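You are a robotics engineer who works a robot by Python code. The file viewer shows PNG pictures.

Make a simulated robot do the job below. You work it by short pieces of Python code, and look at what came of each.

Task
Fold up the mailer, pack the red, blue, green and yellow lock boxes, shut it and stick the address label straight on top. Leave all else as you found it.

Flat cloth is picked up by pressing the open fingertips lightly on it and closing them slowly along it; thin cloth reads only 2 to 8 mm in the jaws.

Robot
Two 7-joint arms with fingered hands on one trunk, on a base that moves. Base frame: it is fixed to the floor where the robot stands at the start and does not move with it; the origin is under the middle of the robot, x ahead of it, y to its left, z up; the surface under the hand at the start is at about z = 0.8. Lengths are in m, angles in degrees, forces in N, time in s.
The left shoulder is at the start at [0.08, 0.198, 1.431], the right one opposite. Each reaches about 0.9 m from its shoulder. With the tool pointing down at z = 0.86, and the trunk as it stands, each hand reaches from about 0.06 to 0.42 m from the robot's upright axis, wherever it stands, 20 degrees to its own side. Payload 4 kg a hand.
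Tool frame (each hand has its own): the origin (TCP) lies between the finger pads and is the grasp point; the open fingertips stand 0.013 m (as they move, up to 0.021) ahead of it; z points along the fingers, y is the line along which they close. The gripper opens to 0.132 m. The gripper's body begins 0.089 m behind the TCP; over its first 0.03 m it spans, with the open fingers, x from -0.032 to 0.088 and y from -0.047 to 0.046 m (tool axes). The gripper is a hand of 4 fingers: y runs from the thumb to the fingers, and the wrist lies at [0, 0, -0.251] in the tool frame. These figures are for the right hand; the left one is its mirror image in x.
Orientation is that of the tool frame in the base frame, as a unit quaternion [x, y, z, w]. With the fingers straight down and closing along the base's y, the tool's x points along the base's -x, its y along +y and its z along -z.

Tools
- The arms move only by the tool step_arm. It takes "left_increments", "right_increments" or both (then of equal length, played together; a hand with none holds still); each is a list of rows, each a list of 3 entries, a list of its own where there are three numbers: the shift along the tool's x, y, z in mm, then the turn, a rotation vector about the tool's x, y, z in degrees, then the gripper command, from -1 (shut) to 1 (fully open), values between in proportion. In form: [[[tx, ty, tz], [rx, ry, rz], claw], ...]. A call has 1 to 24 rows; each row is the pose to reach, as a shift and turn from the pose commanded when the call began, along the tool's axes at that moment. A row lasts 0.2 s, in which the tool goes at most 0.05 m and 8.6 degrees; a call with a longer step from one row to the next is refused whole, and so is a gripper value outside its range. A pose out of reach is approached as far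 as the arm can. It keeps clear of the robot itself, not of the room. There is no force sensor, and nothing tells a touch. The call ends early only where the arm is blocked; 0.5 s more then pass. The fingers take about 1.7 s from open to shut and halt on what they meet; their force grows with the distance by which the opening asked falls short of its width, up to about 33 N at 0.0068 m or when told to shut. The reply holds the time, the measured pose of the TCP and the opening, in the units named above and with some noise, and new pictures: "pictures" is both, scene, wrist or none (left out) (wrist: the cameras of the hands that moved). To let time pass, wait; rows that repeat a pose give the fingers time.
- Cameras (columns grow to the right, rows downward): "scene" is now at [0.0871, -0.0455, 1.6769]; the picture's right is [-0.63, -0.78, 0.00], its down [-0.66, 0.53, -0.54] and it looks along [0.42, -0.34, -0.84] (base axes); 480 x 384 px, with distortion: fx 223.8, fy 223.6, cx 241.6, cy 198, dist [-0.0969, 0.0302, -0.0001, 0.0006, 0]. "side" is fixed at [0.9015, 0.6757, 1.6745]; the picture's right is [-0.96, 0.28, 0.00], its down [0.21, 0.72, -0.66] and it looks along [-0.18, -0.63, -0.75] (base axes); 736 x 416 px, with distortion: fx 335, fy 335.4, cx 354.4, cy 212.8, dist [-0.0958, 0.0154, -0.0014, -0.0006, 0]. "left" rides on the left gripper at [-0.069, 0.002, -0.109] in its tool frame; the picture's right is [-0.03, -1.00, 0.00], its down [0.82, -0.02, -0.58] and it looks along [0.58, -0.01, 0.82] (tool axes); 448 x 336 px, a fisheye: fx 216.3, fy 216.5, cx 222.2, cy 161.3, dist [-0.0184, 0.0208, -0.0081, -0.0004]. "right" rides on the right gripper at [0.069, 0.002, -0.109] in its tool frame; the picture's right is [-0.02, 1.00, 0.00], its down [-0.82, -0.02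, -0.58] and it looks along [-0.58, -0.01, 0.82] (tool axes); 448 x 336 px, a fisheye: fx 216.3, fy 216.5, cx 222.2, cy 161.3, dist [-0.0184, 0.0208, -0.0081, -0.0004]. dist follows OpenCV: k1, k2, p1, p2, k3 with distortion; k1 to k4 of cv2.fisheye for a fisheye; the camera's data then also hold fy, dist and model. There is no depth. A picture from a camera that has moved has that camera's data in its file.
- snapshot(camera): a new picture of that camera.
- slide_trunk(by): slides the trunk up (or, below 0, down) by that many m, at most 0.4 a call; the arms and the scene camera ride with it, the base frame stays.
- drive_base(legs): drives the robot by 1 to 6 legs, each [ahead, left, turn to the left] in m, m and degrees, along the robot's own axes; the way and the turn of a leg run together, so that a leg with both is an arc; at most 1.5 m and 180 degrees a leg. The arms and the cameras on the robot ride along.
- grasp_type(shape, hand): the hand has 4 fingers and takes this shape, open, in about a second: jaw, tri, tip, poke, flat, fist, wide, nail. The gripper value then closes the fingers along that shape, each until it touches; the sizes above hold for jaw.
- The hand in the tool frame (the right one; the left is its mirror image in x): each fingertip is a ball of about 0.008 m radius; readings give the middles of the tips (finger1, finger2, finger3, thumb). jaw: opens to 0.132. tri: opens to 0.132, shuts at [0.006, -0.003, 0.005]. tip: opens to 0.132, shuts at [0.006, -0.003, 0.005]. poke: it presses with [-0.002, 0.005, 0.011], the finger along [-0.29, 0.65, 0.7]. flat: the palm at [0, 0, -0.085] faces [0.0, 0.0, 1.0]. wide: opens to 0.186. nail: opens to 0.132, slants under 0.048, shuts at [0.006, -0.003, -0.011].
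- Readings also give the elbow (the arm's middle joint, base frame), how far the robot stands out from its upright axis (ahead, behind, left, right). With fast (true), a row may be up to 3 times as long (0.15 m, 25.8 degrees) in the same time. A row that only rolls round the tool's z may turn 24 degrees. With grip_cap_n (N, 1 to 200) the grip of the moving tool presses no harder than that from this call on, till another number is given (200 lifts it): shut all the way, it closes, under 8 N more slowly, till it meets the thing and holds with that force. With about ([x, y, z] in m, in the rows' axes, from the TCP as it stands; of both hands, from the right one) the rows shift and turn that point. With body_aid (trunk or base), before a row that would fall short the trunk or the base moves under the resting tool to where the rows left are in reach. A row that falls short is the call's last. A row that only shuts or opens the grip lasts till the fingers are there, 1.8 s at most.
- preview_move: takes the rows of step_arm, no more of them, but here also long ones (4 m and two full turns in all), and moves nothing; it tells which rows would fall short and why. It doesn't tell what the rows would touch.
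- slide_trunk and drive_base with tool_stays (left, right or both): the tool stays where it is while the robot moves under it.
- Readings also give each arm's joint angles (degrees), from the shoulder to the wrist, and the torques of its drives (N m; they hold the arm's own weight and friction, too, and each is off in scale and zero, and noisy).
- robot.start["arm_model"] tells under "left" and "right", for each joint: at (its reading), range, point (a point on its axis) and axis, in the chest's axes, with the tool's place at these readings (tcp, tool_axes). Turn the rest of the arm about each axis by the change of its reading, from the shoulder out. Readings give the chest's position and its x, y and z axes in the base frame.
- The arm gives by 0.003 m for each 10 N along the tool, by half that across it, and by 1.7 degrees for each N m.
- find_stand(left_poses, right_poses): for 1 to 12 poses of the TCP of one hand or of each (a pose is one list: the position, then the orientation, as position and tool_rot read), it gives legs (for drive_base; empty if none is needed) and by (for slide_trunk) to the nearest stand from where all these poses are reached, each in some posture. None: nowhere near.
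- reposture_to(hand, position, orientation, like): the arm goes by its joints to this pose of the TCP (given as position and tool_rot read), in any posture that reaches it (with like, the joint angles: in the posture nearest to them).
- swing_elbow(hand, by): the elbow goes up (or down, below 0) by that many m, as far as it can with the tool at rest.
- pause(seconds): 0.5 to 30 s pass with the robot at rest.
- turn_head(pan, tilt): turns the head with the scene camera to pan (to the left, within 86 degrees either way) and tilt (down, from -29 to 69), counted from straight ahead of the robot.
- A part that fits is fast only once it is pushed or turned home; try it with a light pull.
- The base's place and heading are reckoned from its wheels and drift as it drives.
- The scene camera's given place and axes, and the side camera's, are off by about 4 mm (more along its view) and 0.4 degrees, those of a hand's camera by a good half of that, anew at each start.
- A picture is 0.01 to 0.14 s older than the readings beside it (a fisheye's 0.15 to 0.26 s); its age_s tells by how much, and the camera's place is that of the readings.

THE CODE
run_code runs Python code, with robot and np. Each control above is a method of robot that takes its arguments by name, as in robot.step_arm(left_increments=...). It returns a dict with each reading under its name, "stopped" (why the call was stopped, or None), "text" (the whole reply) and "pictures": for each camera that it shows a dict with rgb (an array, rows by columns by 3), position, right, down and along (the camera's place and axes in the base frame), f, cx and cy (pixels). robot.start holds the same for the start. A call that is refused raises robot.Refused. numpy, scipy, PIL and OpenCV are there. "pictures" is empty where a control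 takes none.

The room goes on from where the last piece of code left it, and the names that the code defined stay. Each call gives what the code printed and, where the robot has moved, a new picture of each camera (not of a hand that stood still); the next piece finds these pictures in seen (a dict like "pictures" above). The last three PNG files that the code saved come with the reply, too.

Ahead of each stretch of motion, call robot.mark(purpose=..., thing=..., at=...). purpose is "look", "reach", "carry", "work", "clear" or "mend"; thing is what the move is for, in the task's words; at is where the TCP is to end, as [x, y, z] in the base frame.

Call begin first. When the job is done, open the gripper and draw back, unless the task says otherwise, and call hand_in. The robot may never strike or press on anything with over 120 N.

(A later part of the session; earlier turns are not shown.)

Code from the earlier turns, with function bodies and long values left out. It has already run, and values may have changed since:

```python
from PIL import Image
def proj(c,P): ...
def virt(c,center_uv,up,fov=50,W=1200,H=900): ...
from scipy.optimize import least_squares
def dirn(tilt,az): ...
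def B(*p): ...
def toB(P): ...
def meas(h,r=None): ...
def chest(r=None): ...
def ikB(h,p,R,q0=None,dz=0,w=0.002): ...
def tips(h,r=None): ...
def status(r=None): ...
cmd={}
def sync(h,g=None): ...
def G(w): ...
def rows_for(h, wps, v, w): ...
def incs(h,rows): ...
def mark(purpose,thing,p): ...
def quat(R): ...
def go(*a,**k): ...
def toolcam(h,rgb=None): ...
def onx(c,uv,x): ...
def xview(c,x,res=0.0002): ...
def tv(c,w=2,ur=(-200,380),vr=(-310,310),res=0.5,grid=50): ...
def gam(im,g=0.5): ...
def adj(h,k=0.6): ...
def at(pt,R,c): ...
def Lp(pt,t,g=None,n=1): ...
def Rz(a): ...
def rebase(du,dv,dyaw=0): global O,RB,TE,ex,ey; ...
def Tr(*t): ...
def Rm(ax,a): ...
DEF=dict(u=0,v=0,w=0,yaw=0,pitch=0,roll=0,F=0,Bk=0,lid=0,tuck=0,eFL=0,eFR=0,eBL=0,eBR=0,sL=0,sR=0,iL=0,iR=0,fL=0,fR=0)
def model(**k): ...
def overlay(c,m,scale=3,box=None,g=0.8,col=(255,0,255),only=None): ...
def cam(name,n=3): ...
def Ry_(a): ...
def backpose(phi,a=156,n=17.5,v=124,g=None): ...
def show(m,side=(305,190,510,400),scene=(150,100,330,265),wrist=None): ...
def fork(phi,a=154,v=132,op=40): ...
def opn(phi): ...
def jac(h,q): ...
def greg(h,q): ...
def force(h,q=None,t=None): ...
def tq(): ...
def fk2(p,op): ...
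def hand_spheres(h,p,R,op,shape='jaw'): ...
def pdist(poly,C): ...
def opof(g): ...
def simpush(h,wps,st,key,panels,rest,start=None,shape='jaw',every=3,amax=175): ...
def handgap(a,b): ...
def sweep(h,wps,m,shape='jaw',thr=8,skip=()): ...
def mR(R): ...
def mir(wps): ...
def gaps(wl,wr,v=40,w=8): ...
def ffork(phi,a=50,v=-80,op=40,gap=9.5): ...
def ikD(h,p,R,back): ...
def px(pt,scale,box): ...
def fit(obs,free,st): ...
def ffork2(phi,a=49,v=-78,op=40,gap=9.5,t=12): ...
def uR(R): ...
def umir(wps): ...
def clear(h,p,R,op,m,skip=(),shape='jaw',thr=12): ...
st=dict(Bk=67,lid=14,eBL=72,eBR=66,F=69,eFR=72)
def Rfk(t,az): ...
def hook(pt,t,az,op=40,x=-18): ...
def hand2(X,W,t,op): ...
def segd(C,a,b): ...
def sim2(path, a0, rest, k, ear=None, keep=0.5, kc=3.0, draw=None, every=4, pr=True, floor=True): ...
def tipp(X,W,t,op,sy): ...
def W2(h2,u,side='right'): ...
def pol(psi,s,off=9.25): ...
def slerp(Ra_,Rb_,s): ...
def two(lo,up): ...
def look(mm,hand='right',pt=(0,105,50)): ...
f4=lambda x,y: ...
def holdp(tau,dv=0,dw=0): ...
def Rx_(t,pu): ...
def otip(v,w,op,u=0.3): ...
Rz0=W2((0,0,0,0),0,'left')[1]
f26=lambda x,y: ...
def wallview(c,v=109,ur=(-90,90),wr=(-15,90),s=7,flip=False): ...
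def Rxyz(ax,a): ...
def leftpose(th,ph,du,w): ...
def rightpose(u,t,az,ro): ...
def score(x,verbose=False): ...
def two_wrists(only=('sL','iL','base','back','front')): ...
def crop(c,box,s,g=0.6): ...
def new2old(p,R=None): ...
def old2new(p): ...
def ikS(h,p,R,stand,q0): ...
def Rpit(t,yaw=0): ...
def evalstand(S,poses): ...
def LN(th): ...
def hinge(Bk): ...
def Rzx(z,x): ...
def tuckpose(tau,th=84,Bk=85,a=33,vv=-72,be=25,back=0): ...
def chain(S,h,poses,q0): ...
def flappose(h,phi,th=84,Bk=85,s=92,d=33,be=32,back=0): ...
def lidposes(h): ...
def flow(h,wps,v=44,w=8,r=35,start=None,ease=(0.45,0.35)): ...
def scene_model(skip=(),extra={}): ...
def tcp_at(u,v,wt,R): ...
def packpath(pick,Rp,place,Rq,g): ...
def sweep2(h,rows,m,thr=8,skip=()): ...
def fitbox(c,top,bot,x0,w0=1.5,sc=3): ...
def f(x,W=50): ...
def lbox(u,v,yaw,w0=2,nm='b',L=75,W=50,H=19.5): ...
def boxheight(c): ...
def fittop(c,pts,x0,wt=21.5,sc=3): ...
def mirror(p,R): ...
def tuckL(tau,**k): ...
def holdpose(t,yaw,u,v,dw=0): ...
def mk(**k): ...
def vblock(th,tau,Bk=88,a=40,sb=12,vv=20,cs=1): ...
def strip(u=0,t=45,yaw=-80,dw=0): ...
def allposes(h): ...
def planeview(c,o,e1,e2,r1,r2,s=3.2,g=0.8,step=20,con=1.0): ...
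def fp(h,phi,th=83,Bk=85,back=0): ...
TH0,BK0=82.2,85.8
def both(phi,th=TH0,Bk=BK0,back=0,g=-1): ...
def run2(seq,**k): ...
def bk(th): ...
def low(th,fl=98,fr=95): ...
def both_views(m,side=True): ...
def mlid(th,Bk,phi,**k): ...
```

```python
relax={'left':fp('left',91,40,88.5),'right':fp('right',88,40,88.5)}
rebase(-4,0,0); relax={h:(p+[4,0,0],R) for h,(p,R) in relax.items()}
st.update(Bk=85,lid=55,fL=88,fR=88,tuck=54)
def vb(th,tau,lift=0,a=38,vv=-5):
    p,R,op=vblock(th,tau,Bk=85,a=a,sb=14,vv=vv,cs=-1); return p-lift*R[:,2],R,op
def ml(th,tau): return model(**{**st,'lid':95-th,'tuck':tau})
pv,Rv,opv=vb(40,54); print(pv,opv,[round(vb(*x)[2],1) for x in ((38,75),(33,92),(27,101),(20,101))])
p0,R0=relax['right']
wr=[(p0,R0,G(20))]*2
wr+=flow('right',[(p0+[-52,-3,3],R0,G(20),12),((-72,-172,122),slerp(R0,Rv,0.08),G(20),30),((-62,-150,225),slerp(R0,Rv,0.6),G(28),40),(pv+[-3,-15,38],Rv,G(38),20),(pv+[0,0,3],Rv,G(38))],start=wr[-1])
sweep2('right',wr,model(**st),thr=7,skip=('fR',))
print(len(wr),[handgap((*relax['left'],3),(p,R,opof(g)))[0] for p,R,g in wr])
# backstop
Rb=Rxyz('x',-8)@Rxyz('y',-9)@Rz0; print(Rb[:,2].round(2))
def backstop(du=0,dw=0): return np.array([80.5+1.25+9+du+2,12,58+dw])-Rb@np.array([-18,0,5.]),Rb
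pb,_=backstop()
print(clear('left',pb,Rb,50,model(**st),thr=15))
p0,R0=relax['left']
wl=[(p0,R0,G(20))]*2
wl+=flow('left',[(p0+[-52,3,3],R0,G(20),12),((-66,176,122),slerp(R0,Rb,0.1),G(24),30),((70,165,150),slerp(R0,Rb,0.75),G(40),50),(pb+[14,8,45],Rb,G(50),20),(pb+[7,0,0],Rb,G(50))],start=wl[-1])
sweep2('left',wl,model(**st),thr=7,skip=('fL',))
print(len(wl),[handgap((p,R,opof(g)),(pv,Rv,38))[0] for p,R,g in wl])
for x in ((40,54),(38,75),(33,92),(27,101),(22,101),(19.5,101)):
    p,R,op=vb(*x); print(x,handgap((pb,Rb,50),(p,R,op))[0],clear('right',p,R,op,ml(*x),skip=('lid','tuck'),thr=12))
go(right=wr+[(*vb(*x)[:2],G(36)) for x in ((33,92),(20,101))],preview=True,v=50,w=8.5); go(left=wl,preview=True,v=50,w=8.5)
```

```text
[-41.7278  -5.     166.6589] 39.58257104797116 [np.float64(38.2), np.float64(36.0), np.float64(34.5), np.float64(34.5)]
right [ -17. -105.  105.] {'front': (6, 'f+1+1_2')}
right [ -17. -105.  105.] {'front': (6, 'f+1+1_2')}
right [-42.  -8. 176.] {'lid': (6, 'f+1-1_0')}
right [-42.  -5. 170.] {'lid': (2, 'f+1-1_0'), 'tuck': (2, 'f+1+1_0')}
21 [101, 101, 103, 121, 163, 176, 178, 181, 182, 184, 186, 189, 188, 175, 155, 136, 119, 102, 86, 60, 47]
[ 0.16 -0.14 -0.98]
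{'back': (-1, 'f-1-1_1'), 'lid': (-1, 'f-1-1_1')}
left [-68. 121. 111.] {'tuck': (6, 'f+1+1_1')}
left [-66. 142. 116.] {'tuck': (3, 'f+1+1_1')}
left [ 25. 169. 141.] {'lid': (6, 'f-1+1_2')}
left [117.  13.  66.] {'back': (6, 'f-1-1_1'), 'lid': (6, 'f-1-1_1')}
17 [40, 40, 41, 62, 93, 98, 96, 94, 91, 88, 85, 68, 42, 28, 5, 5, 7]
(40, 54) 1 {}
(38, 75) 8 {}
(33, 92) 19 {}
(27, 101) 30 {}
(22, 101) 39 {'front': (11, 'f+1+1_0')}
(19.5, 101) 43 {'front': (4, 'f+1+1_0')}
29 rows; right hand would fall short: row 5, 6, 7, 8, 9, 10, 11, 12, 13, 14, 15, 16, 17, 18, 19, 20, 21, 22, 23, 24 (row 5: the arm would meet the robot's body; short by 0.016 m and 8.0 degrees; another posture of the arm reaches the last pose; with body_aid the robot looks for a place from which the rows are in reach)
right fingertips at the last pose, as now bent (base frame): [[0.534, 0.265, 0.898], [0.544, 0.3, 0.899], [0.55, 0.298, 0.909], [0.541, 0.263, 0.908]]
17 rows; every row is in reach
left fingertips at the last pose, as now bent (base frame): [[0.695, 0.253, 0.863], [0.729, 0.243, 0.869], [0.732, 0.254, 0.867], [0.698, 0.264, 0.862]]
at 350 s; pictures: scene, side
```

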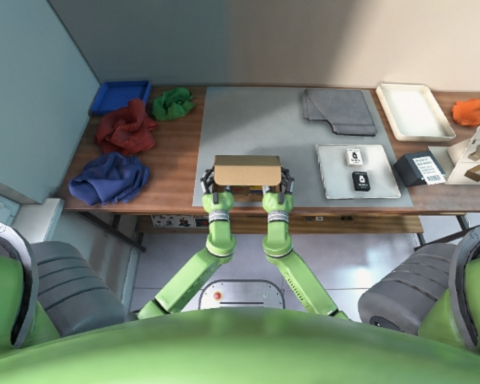

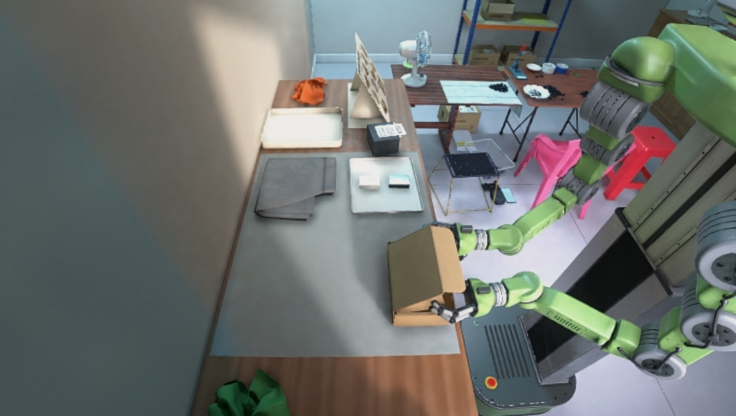

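```python
def pv_text(h,wps):
    rows=wps; idx=np.unique(np.linspace(0,len(rows)-1,min(len(rows),24)).round().astype(int))
    return robot.preview_move(**{h+'_increments':incs(h,[rows[i][:3] for i in idx])})['text'].split('\n')[0][:230]
pv,Rv,opv=vb(40,54,vv=-15)
p0,R0=relax['right']; cands={}
for yaw1,yaw2,pit in ((0,-15,0),(8,30,0),(12,45,10),(0,20,25),(-5,-25,10)):
    Ra=Rz(yaw1)@R0; Rb_=Rz(yaw2)@Rxyz('y',pit)@R0
    wr=[(p0,R0,G(20))]*2
    wr+=flow('right',[(p0+[-50,-6,3],Ra,G(20),12),((-70,-176,120),Rb_,G(20),30),((-62,-160,225),slerp(Rb_,Rv,0.6),G(28),40),(pv+[-3,-15,38],Rv,G(38),20),(pv+[0,0,3],Rv,G(38))],start=wr[-1])
    cands[(yaw1,yaw2,pit)]=wr
    print((yaw1,yaw2,pit),len(wr),pv_text('right',wr)); sweep2('right',wr[:-2],model(**st),thr=5,skip=('fR',))
for tl,pt in ((8,5),(15,5),(15,9),(20,8)):
    Rb=Rxyz('x',-tl)@Rxyz('y',-pt)@Rz0
    pb=np.array([92,8,52.])-Rb@np.array([-18,0,5.])
    print(tl,pt,handgap((pb,Rb,56),(pv,Rv,38)),clear('left',pb,Rb,56,model(**st),thr=15),ikB('left',pb,Rb,[-12,12,39,52,46,-128,-27]))
```

```text
(0, -15, 0) 23 right hand would fall short: row 10, 11, 12, 13, 14, 15, 16, 17, 18, 19, 20, 21 (row 10: the arm would meet the robot's body; short by 0.005 m and 4.0 degrees; another posture of the arm reaches the last pose; with body_aid the ro
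(8, 30, 0) 21 right hand would fall short: row 4, 5, 6, 7, 8, 9, 10, 11, 12, 13, 14, 15, 16, 17, 18, 19, 20, 21 (row 4: the arm can't take that pose from this posture; short by 0.016 m and 4.0 degrees; another posture of the arm reaches the las
(12, 45, 10) 22 right hand would fall short: row 4, 5, 6, 7, 8, 9, 10, 11, 12, 13, 14, 15, 16, 17, 18, 19, 20, 21, 22 (row 4: joint 5 at its end (1 is at the shoulder); short by 0.006 m and 2.0 degrees; another posture of the arm reaches the last
(0, 20, 25) 21 right hand would fall short: row 6, 7, 8, 9, 10, 11, 12, 13, 14, 15, 16, 17, 18, 19, 20, 21 (row 6: the arm would meet the robot's body; short by 0.007 m and 3.0 degrees; another posture of the arm reaches the last pose; with body
(-5, -25, 10) 24 right hand would fall short: row 21, 22 (row 21: joint 3, 6 at its end (1 is at the shoulder); short by 0.004 m and 2.0 degrees; another posture of the arm reaches the last pose; with body_aid the robot looks for a place from whic
right [ -68. -131.  112.] {'tuck': (5, 'f-1+1_1')}
right [ -68. -143.  114.] {'tuck': (2, 'f-1+1_1')}
right [ -69. -155.  116.] {'tuck': (1, 'f-1+1_2')}
right [ -69. -167.  119.] {'tuck': (3, 'f-1+1_2')}
8 5 (10, 'cam', 'f-1-1_1') {'back': (-1, 'f-1-1_1'), 'lid': (-1, 'f-1-1_1')} (array([ -18.1152,   29.0409,   29.0956,   43.1805,   44.3659, -115.4097,  -32.4794]), np.float64(5.7478324058764206e-05), np.float64(1.0403994289022035e-05))
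15 5 (20, 'cam', 'f-1-1_1') {'back': (-2, 'f-1-1_1'), 'lid': (-2, 'f-1-1_1')} (array([ -15.0161,   26.3742,   30.2026,   45.0738,   50.3984, -113.4431,  -35.4679]), np.float64(4.974938199420532e-05), np.float64(8.437813259866196e-06))
15 9 (17, 'cam', 'f-1-1_1') {'back': (-4, 'f-1-1_1'), 'lid': (-4, 'f-1-1_1')} (array([ -15.5452,   21.5339,   32.4533,   49.9218,   47.8192, -110.9712,  -35.7955]), np.float64(3.778097097626863e-05), np.float64(3.8133741781724016e-06))
20 8 (25, 'cam', 'f-1-1_1') {'back': (-5, 'f-1-1_1'), 'lid': (-5, 'f-1-1_1')} (array([ -13.1504,   21.2648,   32.1287,   49.6775,   52.8316, -109.9107,  -38.0015]), np.float64(3.827367224449102e-05), np.float64(6.628740808432058e-06))
at 350 s; pictures: scene, side
```

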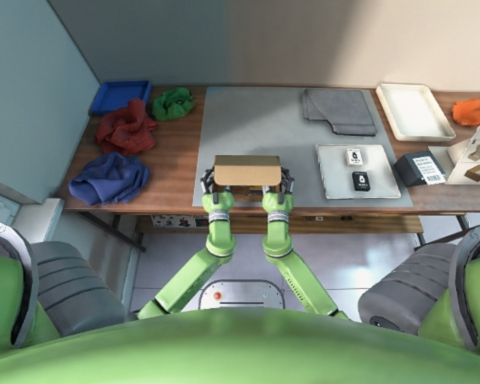

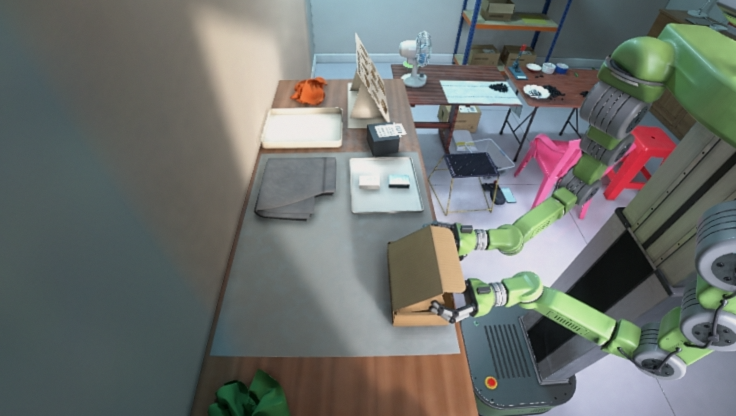

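```python
def vb(th,tau,lift=0,a=39,sb=11,vv=-15):
    p,R,op=vblock(th,tau,Bk=85,a=a,sb=sb,vv=vv,cs=-1); return p-lift*R[:,2],R,op
pv,Rv,opv=vb(40,59,a=42,sb=10); print(pv,Rv[:,2].round(2),opv)
Rpre=Rxyz('y',-12)@Rv
p0,R0=relax['right']; cands={}
for key in ((-14,5,0.30,0.7),(-14,5,0.2,0.6),(-10,-10,0.35,0.75),(-18,15,0.35,0.75)):
    yaw2,uf,s1,s2=key
    Ra=Rz(-2)@R0; Rb_=Rz(yaw2)@R0
    wr=[(p0,R0,G(20))]*2
    wr+=flow('right',[(p0+[-48,-4,2],Ra,G(20),8),((-64,-170,108),Rb_,G(20),20),((uf,-192,160),slerp(Rb_,Rpre,s1),G(24),30),((-25,-135,205),slerp(Rb_,Rpre,s2),G(30),30),(pv+[-3,-12,24],Rpre,G(38),15),(pv+[0,0,1],Rv,G(38))],start=wr[-1])
    cands[key]=wr
    print(key,len(wr),pv_text('right',wr)); sweep2('right',wr[:-2],model(**st),thr=5,skip=('fR',))
```

```text
[-45.7039 -15.     165.5697] [ 0.1   0.   -0.99] 40.36935699691982
(-14, 5, 0.3, 0.7) 22 right hand would fall short: row 10, 11, 12, 13, 14, 15 (row 10: the arm would meet the robot's body; short by 0.005 m and 3.0 degrees; another posture of the arm reaches the last pose; with body_aid the robot looks for a place fr
(-14, 5, 0.2, 0.6) 22 every row is in reach
(-10, -10, 0.35, 0.75) 22 right hand would fall short: row 8, 9, 10, 11, 12, 13, 14, 15, 16, 17 (row 8: joint 2 at its end (1 is at the shoulder); short by 0.014 m and 7.0 degrees; another posture of the arm reaches the last pose; with body_aid the robot l
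(-18, 15, 0.35, 0.75) 23 every row is in reach
at 350 s; pictures: scene, side
```

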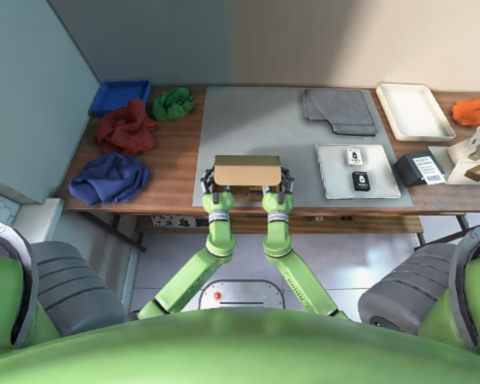

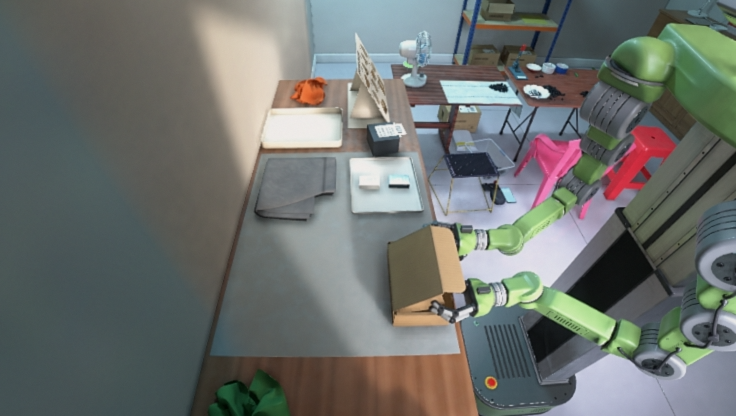

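```python
yaw2,uf,s1,s2=(-17,12,0.22,0.62)
Ra=Rz(-2)@R0; Rb_=Rz(yaw2)@R0
wr=[(p0,R0,G(20))]*2
wr+=flow('right',[(p0+[-48,-4,2],Ra,G(20),8),((-64,-172,108),Rb_,G(20),20),((uf,-194,160),slerp(Rb_,Rpre,s1),G(24),30),((-25,-135,205),slerp(Rb_,Rpre,s2),G(30),30),(pv+[-3,-12,24],Rpre,G(39),15),(pv+[0,0,2],Rv,G(39))],start=wr[-1])
t1=pv_text('right',wr); print(len(wr),t1); sweep2('right',wr[:-2],model(**st),thr=5,skip=('fR',))
print(pv_text('right',wr[::2]+[(*vb(*x)[:2],G(36)) for x in ((38,75),(33,92),(27,101),(20,101))]))
if t1.startswith('every'):
    go(left=[(*relax['left'],-1,2)],right=[(*relax['right'],-1,2)])
    print(force('left'),force('right'))
    mark('reach','mailer lid front edge',pv)
    go(right=wr,v=50,w=8.5,grip_cap_n=12)
    print(tips('right').round(1),force('left'),force('right'))
    both_views(ml(40,57))
```

```text
23 every row is in reach
every row is in reach
left cmd [-16.5 103.  105.3] err [-2.  -1.   1.3] [-0.2 -0.1  0.2] w 0.0133 q [-34.8, -28.2, 8.6, 105.5, -83.5, -41.3, 17.4]
right cmd [ -16.5 -104.8  105.3] err [-0.8  0.2 -0.3] [-0.1 -0.2  0.3] w 0.0023 q [-23.5, -36.9, 18.4, 101.7, -97.7, -26.6, 21.1]
(array([-0.3,  2.6, -0. ]), array([ 0.01,  0.04, -0.25])) (array([-4.3, -2.1,  1.4]), array([-0.09, -0.28,  0.02]))
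right cmd [-45.7 -15.  167.6] err [ 0.6  1.1 -2. ] [-0.1  0.   0.2] w 0.0383 q [-24.9, -22.2, 95.9, 42.2, 54.0, -143.6, -99.5]
[[-71.7 -32.4 157.7]
 [-71.5   3.9 157.7]
 [-17.9   4.1 162.3]
 [-17.8 -30.9 163.3]] (array([-4.4,  0.4,  1.6]), array([ 0.06,  0.18, -0.04])) (array([-1.1, -0.4,  0.5]), array([-0.02,  0.07, -0.05]))
at 357 s; pictures: scene, right, left, side, a.png, b.png, c.png
```

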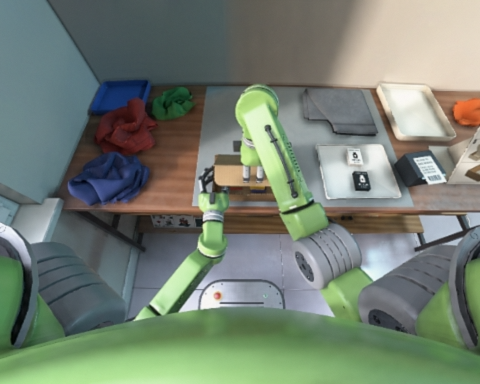

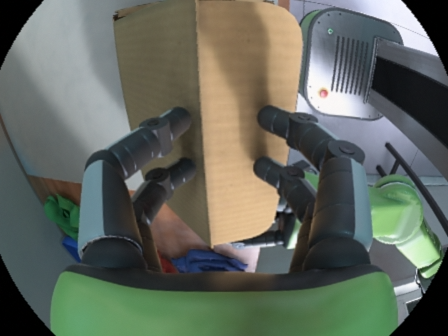

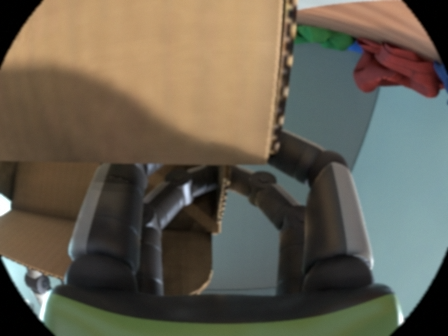

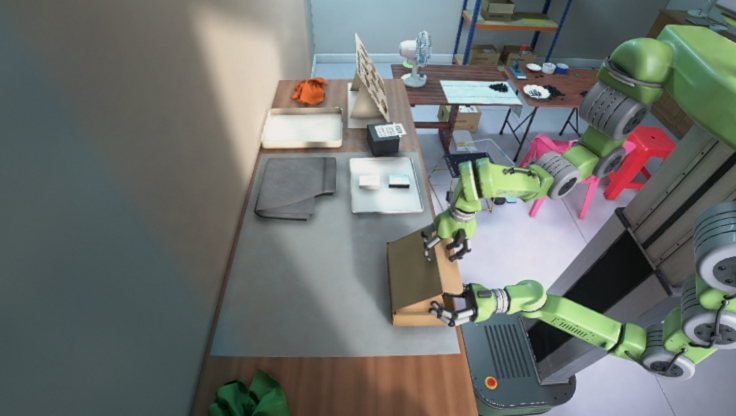

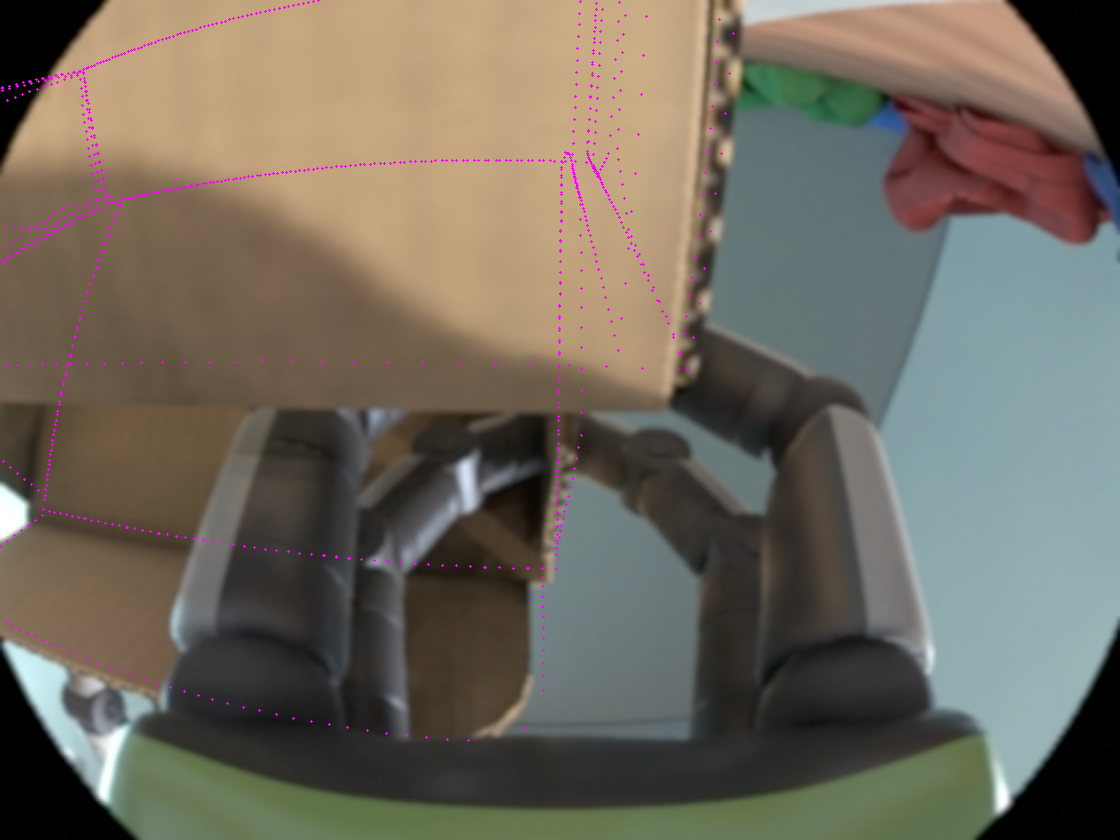

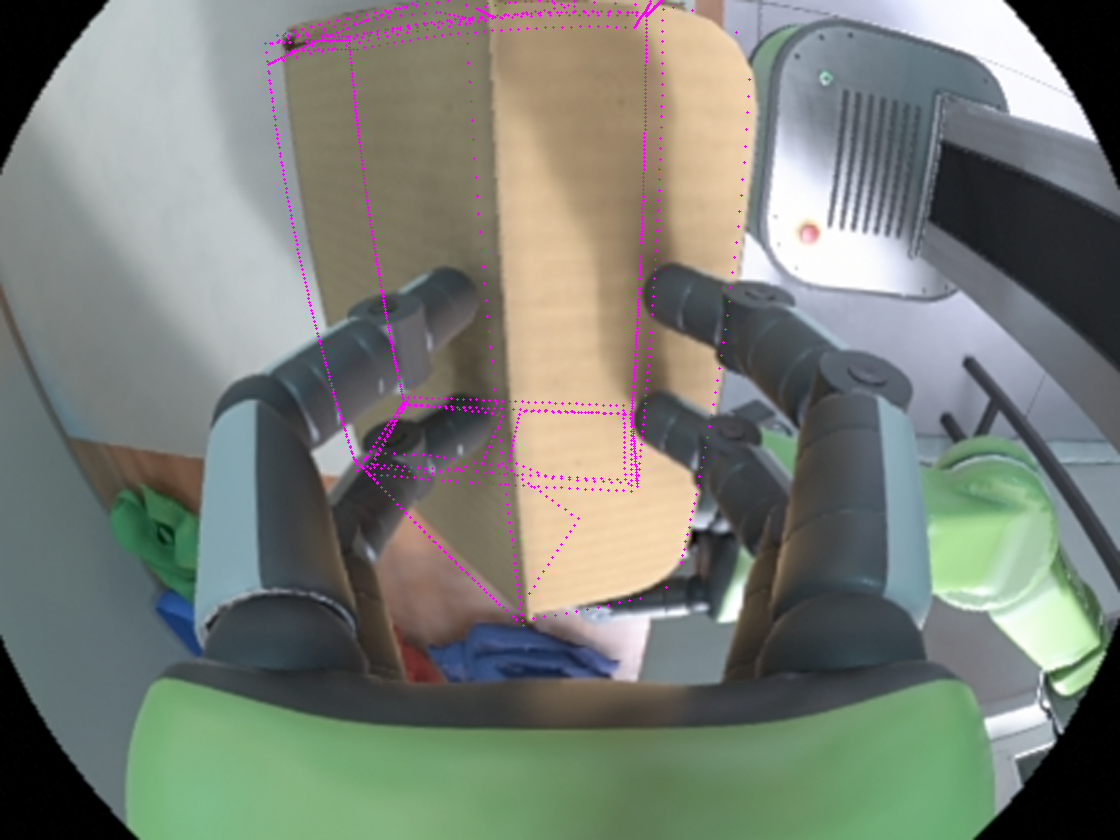

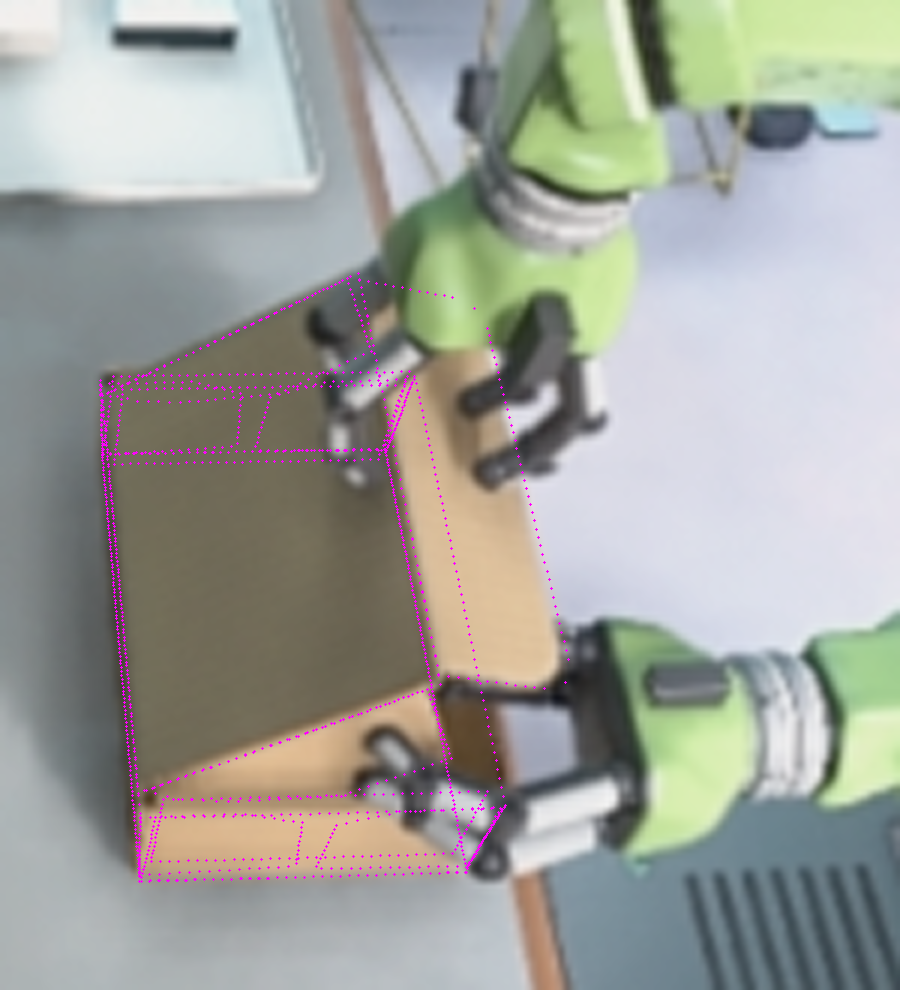

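```python
def edgefit(obs,free,base,prior=0.02):
    base={**DEF,**base}
    def f(x):
        m=model(**{**base,**dict(zip(free,x))}); res=[]
        for c,n,i,j,pts,sc in obs:
            P=proj(c,B(np.linspace(m[n][i],m[n][j],60)))
            for q in (np.array(pts,float)+0.5)/sc-0.5:
                d=np.linalg.norm(P-q,axis=1); k=min(max(d.argmin(),1),58); t=P[k+1]-P[k-1]; t/=np.linalg.norm(t); e=q-P[k]; res.append(t[0]*e[1]-t[1]*e[0])
        return np.r_[res,prior*(x-np.array([base[k] for k in free]))]
    r=least_squares(f,[base[k] for k in free]); print({k:round(float(v),1) for k,v in zip(free,r.x)},r.fun[:-len(free)].round(1))
    return {**base,**dict(zip(free,r.x))}
cr=cam('right',6)
obs=[(cr,'lid',1,2,[(491,10),(500,200),(508,400),(526,600)],2.5),(cr,'lid',0,3,[(285,60),(297,180),(318,300)],2.5),(cr,'tuck',3,4,[(757,110),(742,260),(700,480)],2.5),(cr,'lid',3,2,[(440,540),(500,595)],2.5)]
s2=edgefit(obs,['u','yaw','lid','tuck','v'],{**st,'tuck':57})
Image.fromarray(overlay(cr,model(**s2),2.5,only=('lid','tuck','sR','iR'))).save('a.png')
Image.fromarray(overlay(cam('scene',6),model(**s2),8,(190,130,310,215))).save('b.png')
```

```text
{'u': -6.2, 'yaw': -1.0, 'lid': 53.8, 'tuck': 63.6, 'v': -6.3} [ 0.4 -0.6  0.6 -0.4 -0.9  0.2  0.6  0.3 -0.4  0.1  0.7 -0.6]
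at 357 s; pictures: a.png, b.png
```

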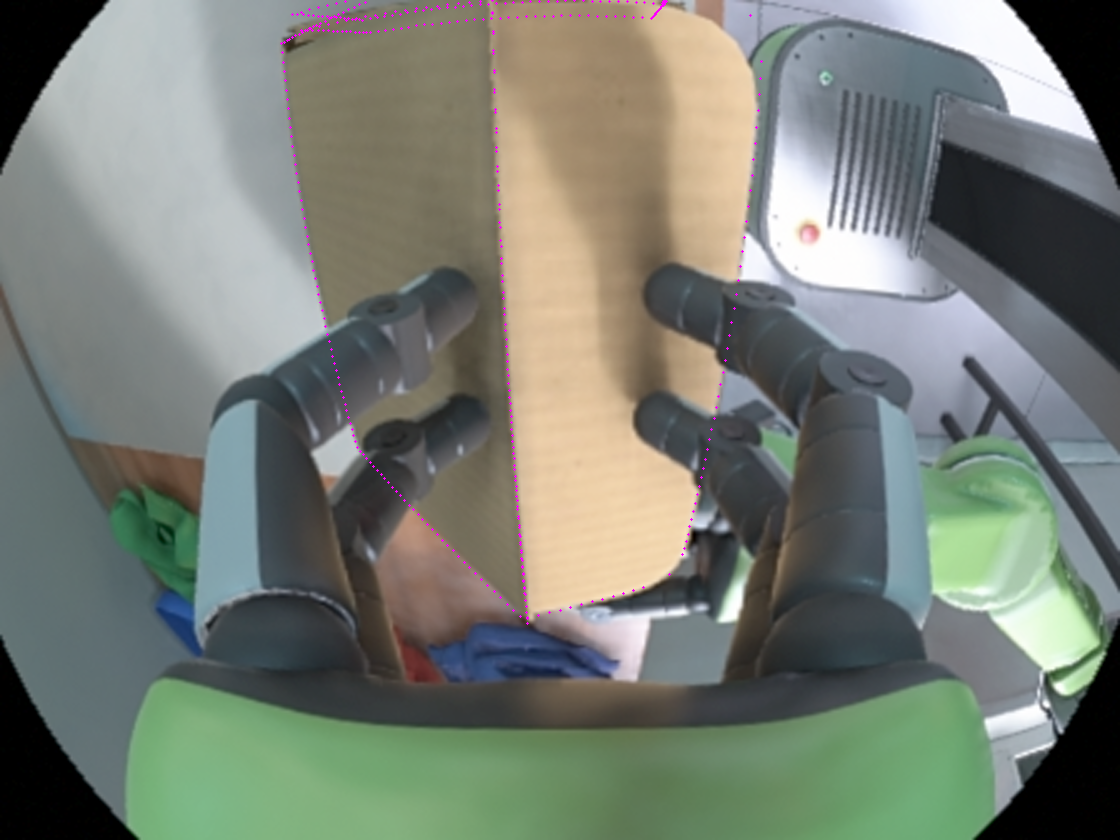

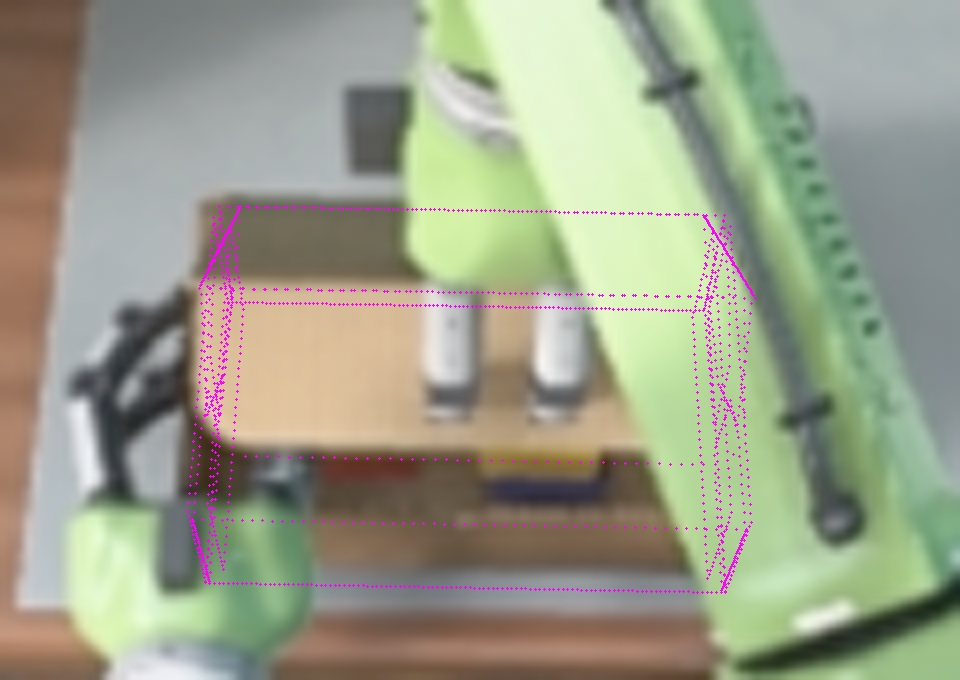

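```python
Rb=Rxyz('x',-15)@Rxyz('y',-5)@Rz0
pb=np.array([93,4,52.])-Rb@np.array([-18,0,5.])
p0,R0=cmd['left'][0].copy(),cmd['left'][1].copy()
Ra=Rz(2)@R0; Rb_=Rz(15)@R0; m=model(**{**st,'u':-2,'tuck':62,'lid':54})
wl=[(p0,R0,G(20))]*2
wl+=flow('left',[(p0+[-48,4,1],Ra,G(20),8),((-65,174,106),Rb_,G(20),20),((40,192,135),slerp(Rb_,Rb,0.4),G(30),40),((125,120,125),slerp(Rb_,Rb,0.9),G(50),40),(pb+[14,10,35],Rb,G(56),20),(pb+[8,0,0],Rb,G(56),6),(pb,Rb,G(56))],start=wl[-1])
t1=pv_text('left',wl); print(len(wl),t1); sweep2('left',wl[:-2],m,thr=5,skip=('fL',))
print([handgap((p,R,opof(g)),(*cmd['right'][:2],38))[0] for p,R,g in wl])
```

```text
19 every row is in reach
left [-17. 103. 105.] {'tuck': (4, 'f+1+1_2')}
left [-17. 103. 105.] {'tuck': (4, 'f+1+1_2')}
left [-26. 104. 106.] {'tuck': (4, 'f+1+1_2')}
left [-36. 105. 106.] {'tuck': (5, 'f+1+1_2')}
[47, 47, 47, 67, 98, 104, 106, 111, 116, 100, 85, 81, 88, 99, 95, 62, 35, 29, 24]
at 357 s; pictures: scene, side
```

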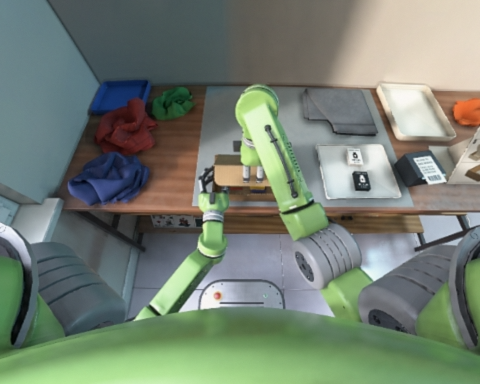

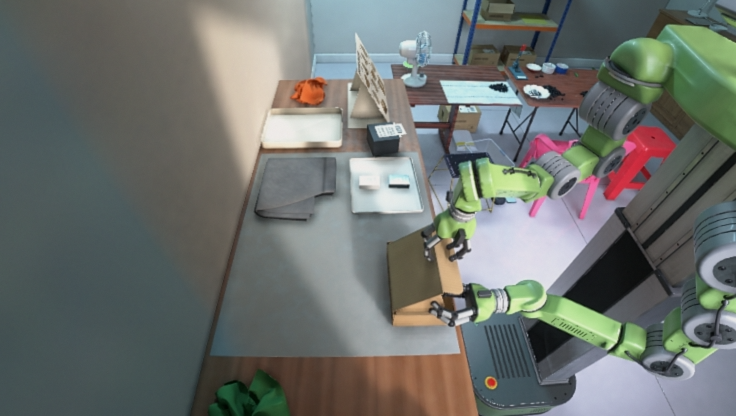

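```python
wl=[(p0,R0,G(20))]*2
wl+=flow('left',[(p0+[-48,4,1],Ra,G(20),8),((-65,174,106),Rb_,G(20),20),((40,192,135),slerp(Rb_,Rb,0.4),G(30),40),((125,120,125),slerp(Rb_,Rb,0.9),G(50),40),(pb+[14,10,35],Rb,G(56),20),(pb+[6,0,0],Rb,G(56))],start=wl[-1])
mark('reach','mailer back wall (backstop)',pb)
go(left=wl,v=50,w=8.5)
print(tips('left').round(1),force('left'),force('right'))
both_views(model(**{**st,'u':-2,'tuck':62,'lid':54}))
```

```text
left cmd [116.5   5.7  58.3] err [ 0.5 -2.1  0.1] [-0.1  0.1  0.2] w 0.0545 q [-15.3, 27.5, 30.7, 43.3, 50.2, -112.8, -35.5]
[[100.  -33.2  61.7]
 [135.1 -31.9  62.3]
 [135.4  37.9  45.6]
 [ 99.   35.7  43.6]] (array([ 0. ,  0.1, -0.3]), array([-0.08,  0.17,  0.  ])) (array([-0. , -0.3,  0.4]), array([ 0.08, -0.05, -0.  ]))
at 362 s; pictures: scene, left, side, a.png, b.png, c.png
```

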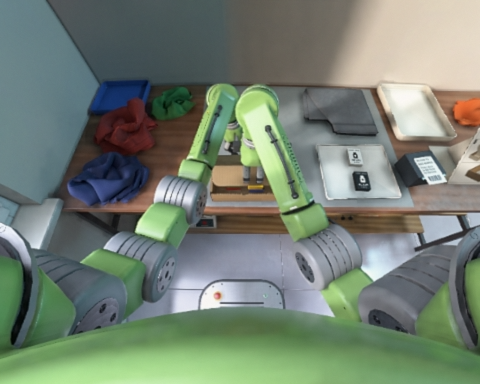

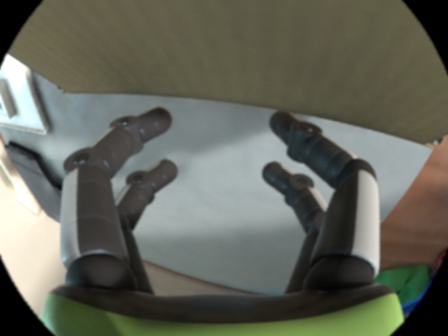

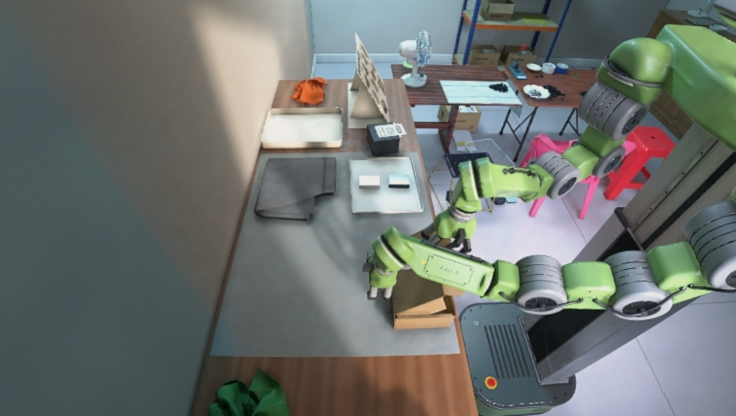

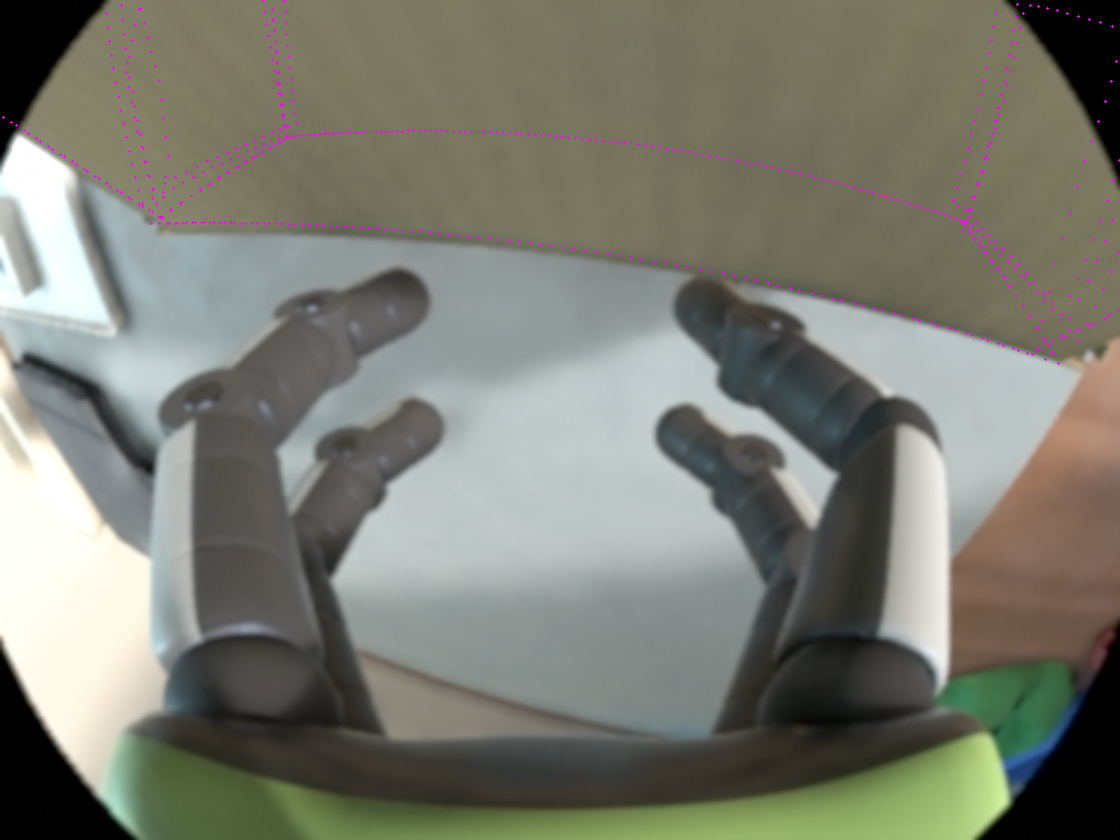

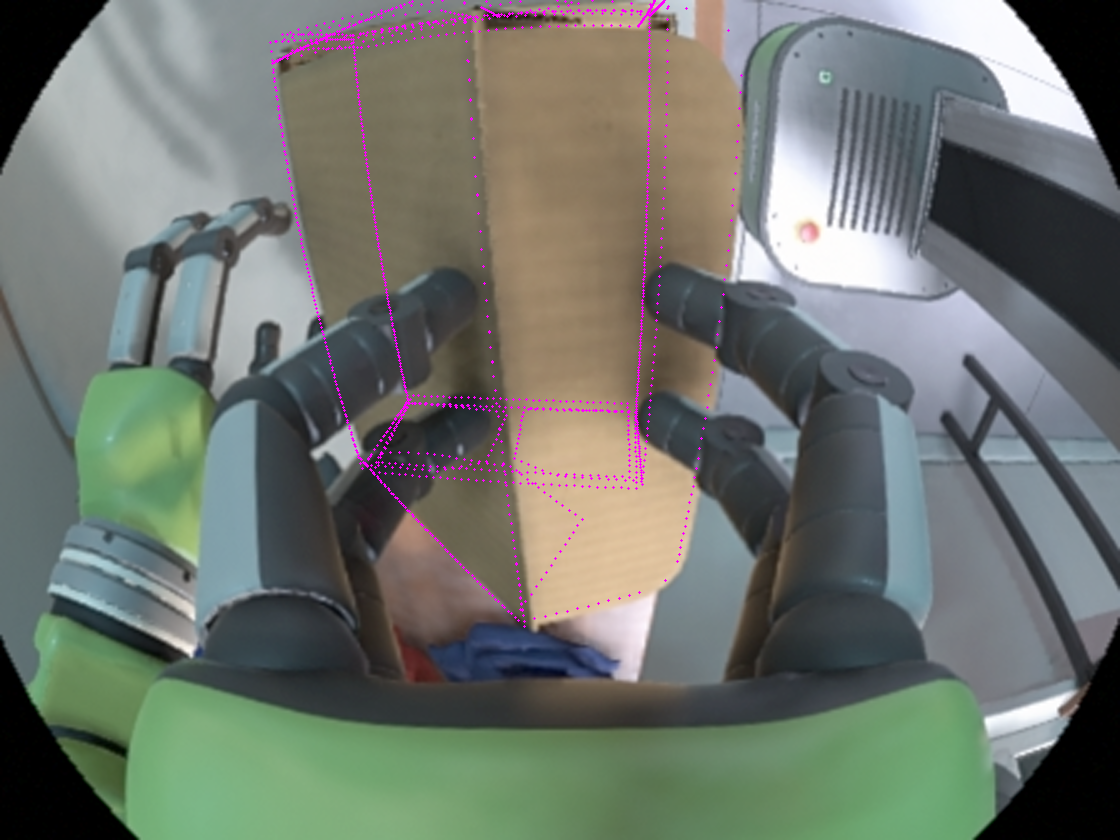

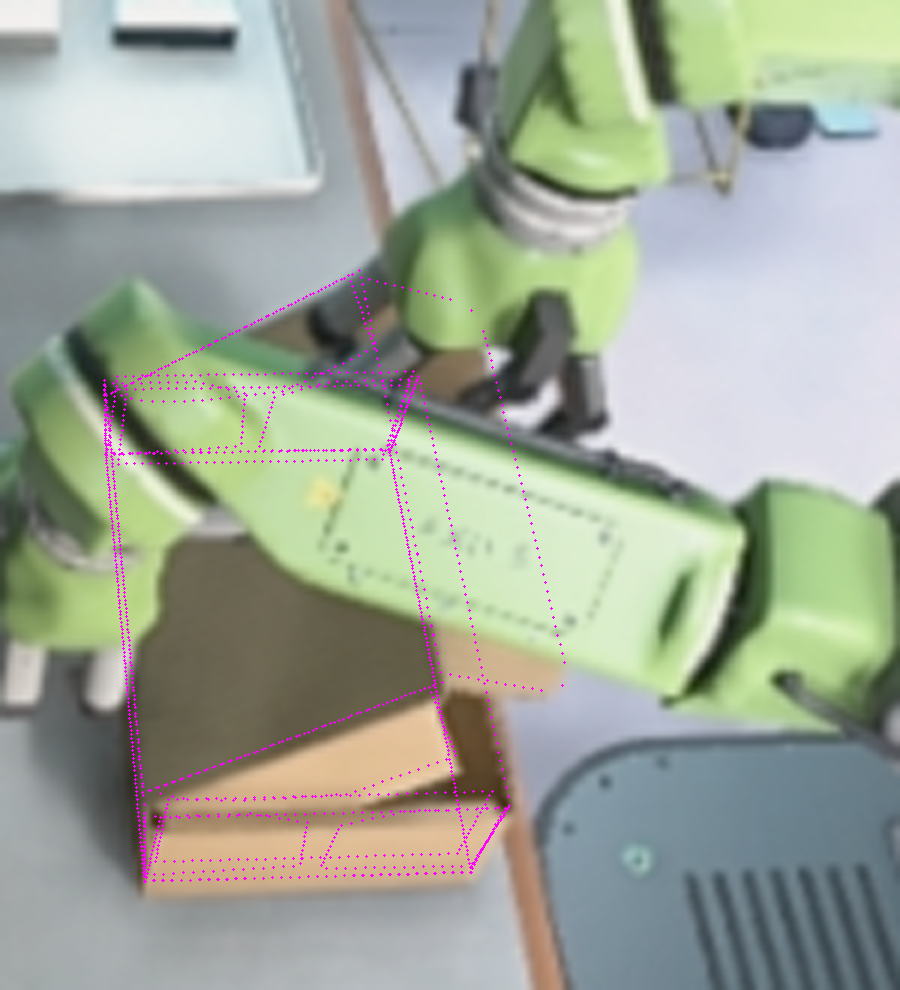

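```python
cs=cam('side',10); cr=cam('right',8); cl=cam('left',6)
Image.fromarray(crop(cs,(382,280,470,335),14,0.8)).save('c.png')
Image.fromarray(gam(virt(cr,proj(cr,B((0,-105,90)))[0],np.array([0,0,1.]),fov=60,W=1100,H=700),0.7)).save('b.png')
obs=[(cr,'lid',1,2,[(477,30),(489,200),(505,400),(529,610)],2.5),(cr,'lid',0,3,[(279,80),(293,180),(320,300)],2.5),(cr,'tuck',3,4,[(741,120),(733,250),(699,490)],2.5),
     (cl,'lid',0,3,[(200,233),(400,240),(600,260),(850,305),(1050,362)],2.5),(cs,'sL',3,0,[(200,895),(300,891),(440,886)],6)]
obs[-1]=(cs,'sL',3,0,[((x+0.5)/6+370-0.5,(y+0.5)/6+180-0.5) for x,y in obs[-1][4]],1)
s2=edgefit(obs,['u','yaw','lid','tuck','v'],{**st,'tuck':60})
Image.fromarray(overlay(cr,model(**s2),2.5,only=('lid','tuck','sR','iR'))).save('a.png')
```

```text
{'u': -0.9, 'yaw': 0.4, 'lid': 55.9, 'tuck': 59.2, 'v': 6.8} [-0.3 -0.4  0.5  0.7 -3.3 -2.5 -3.   0.7 -0.2 -0.8  1.8  1.7  1.  -0.3 -0.3 -0.1  0.   0. ]
at 362 s; pictures: c.png, b.png, a.png
```

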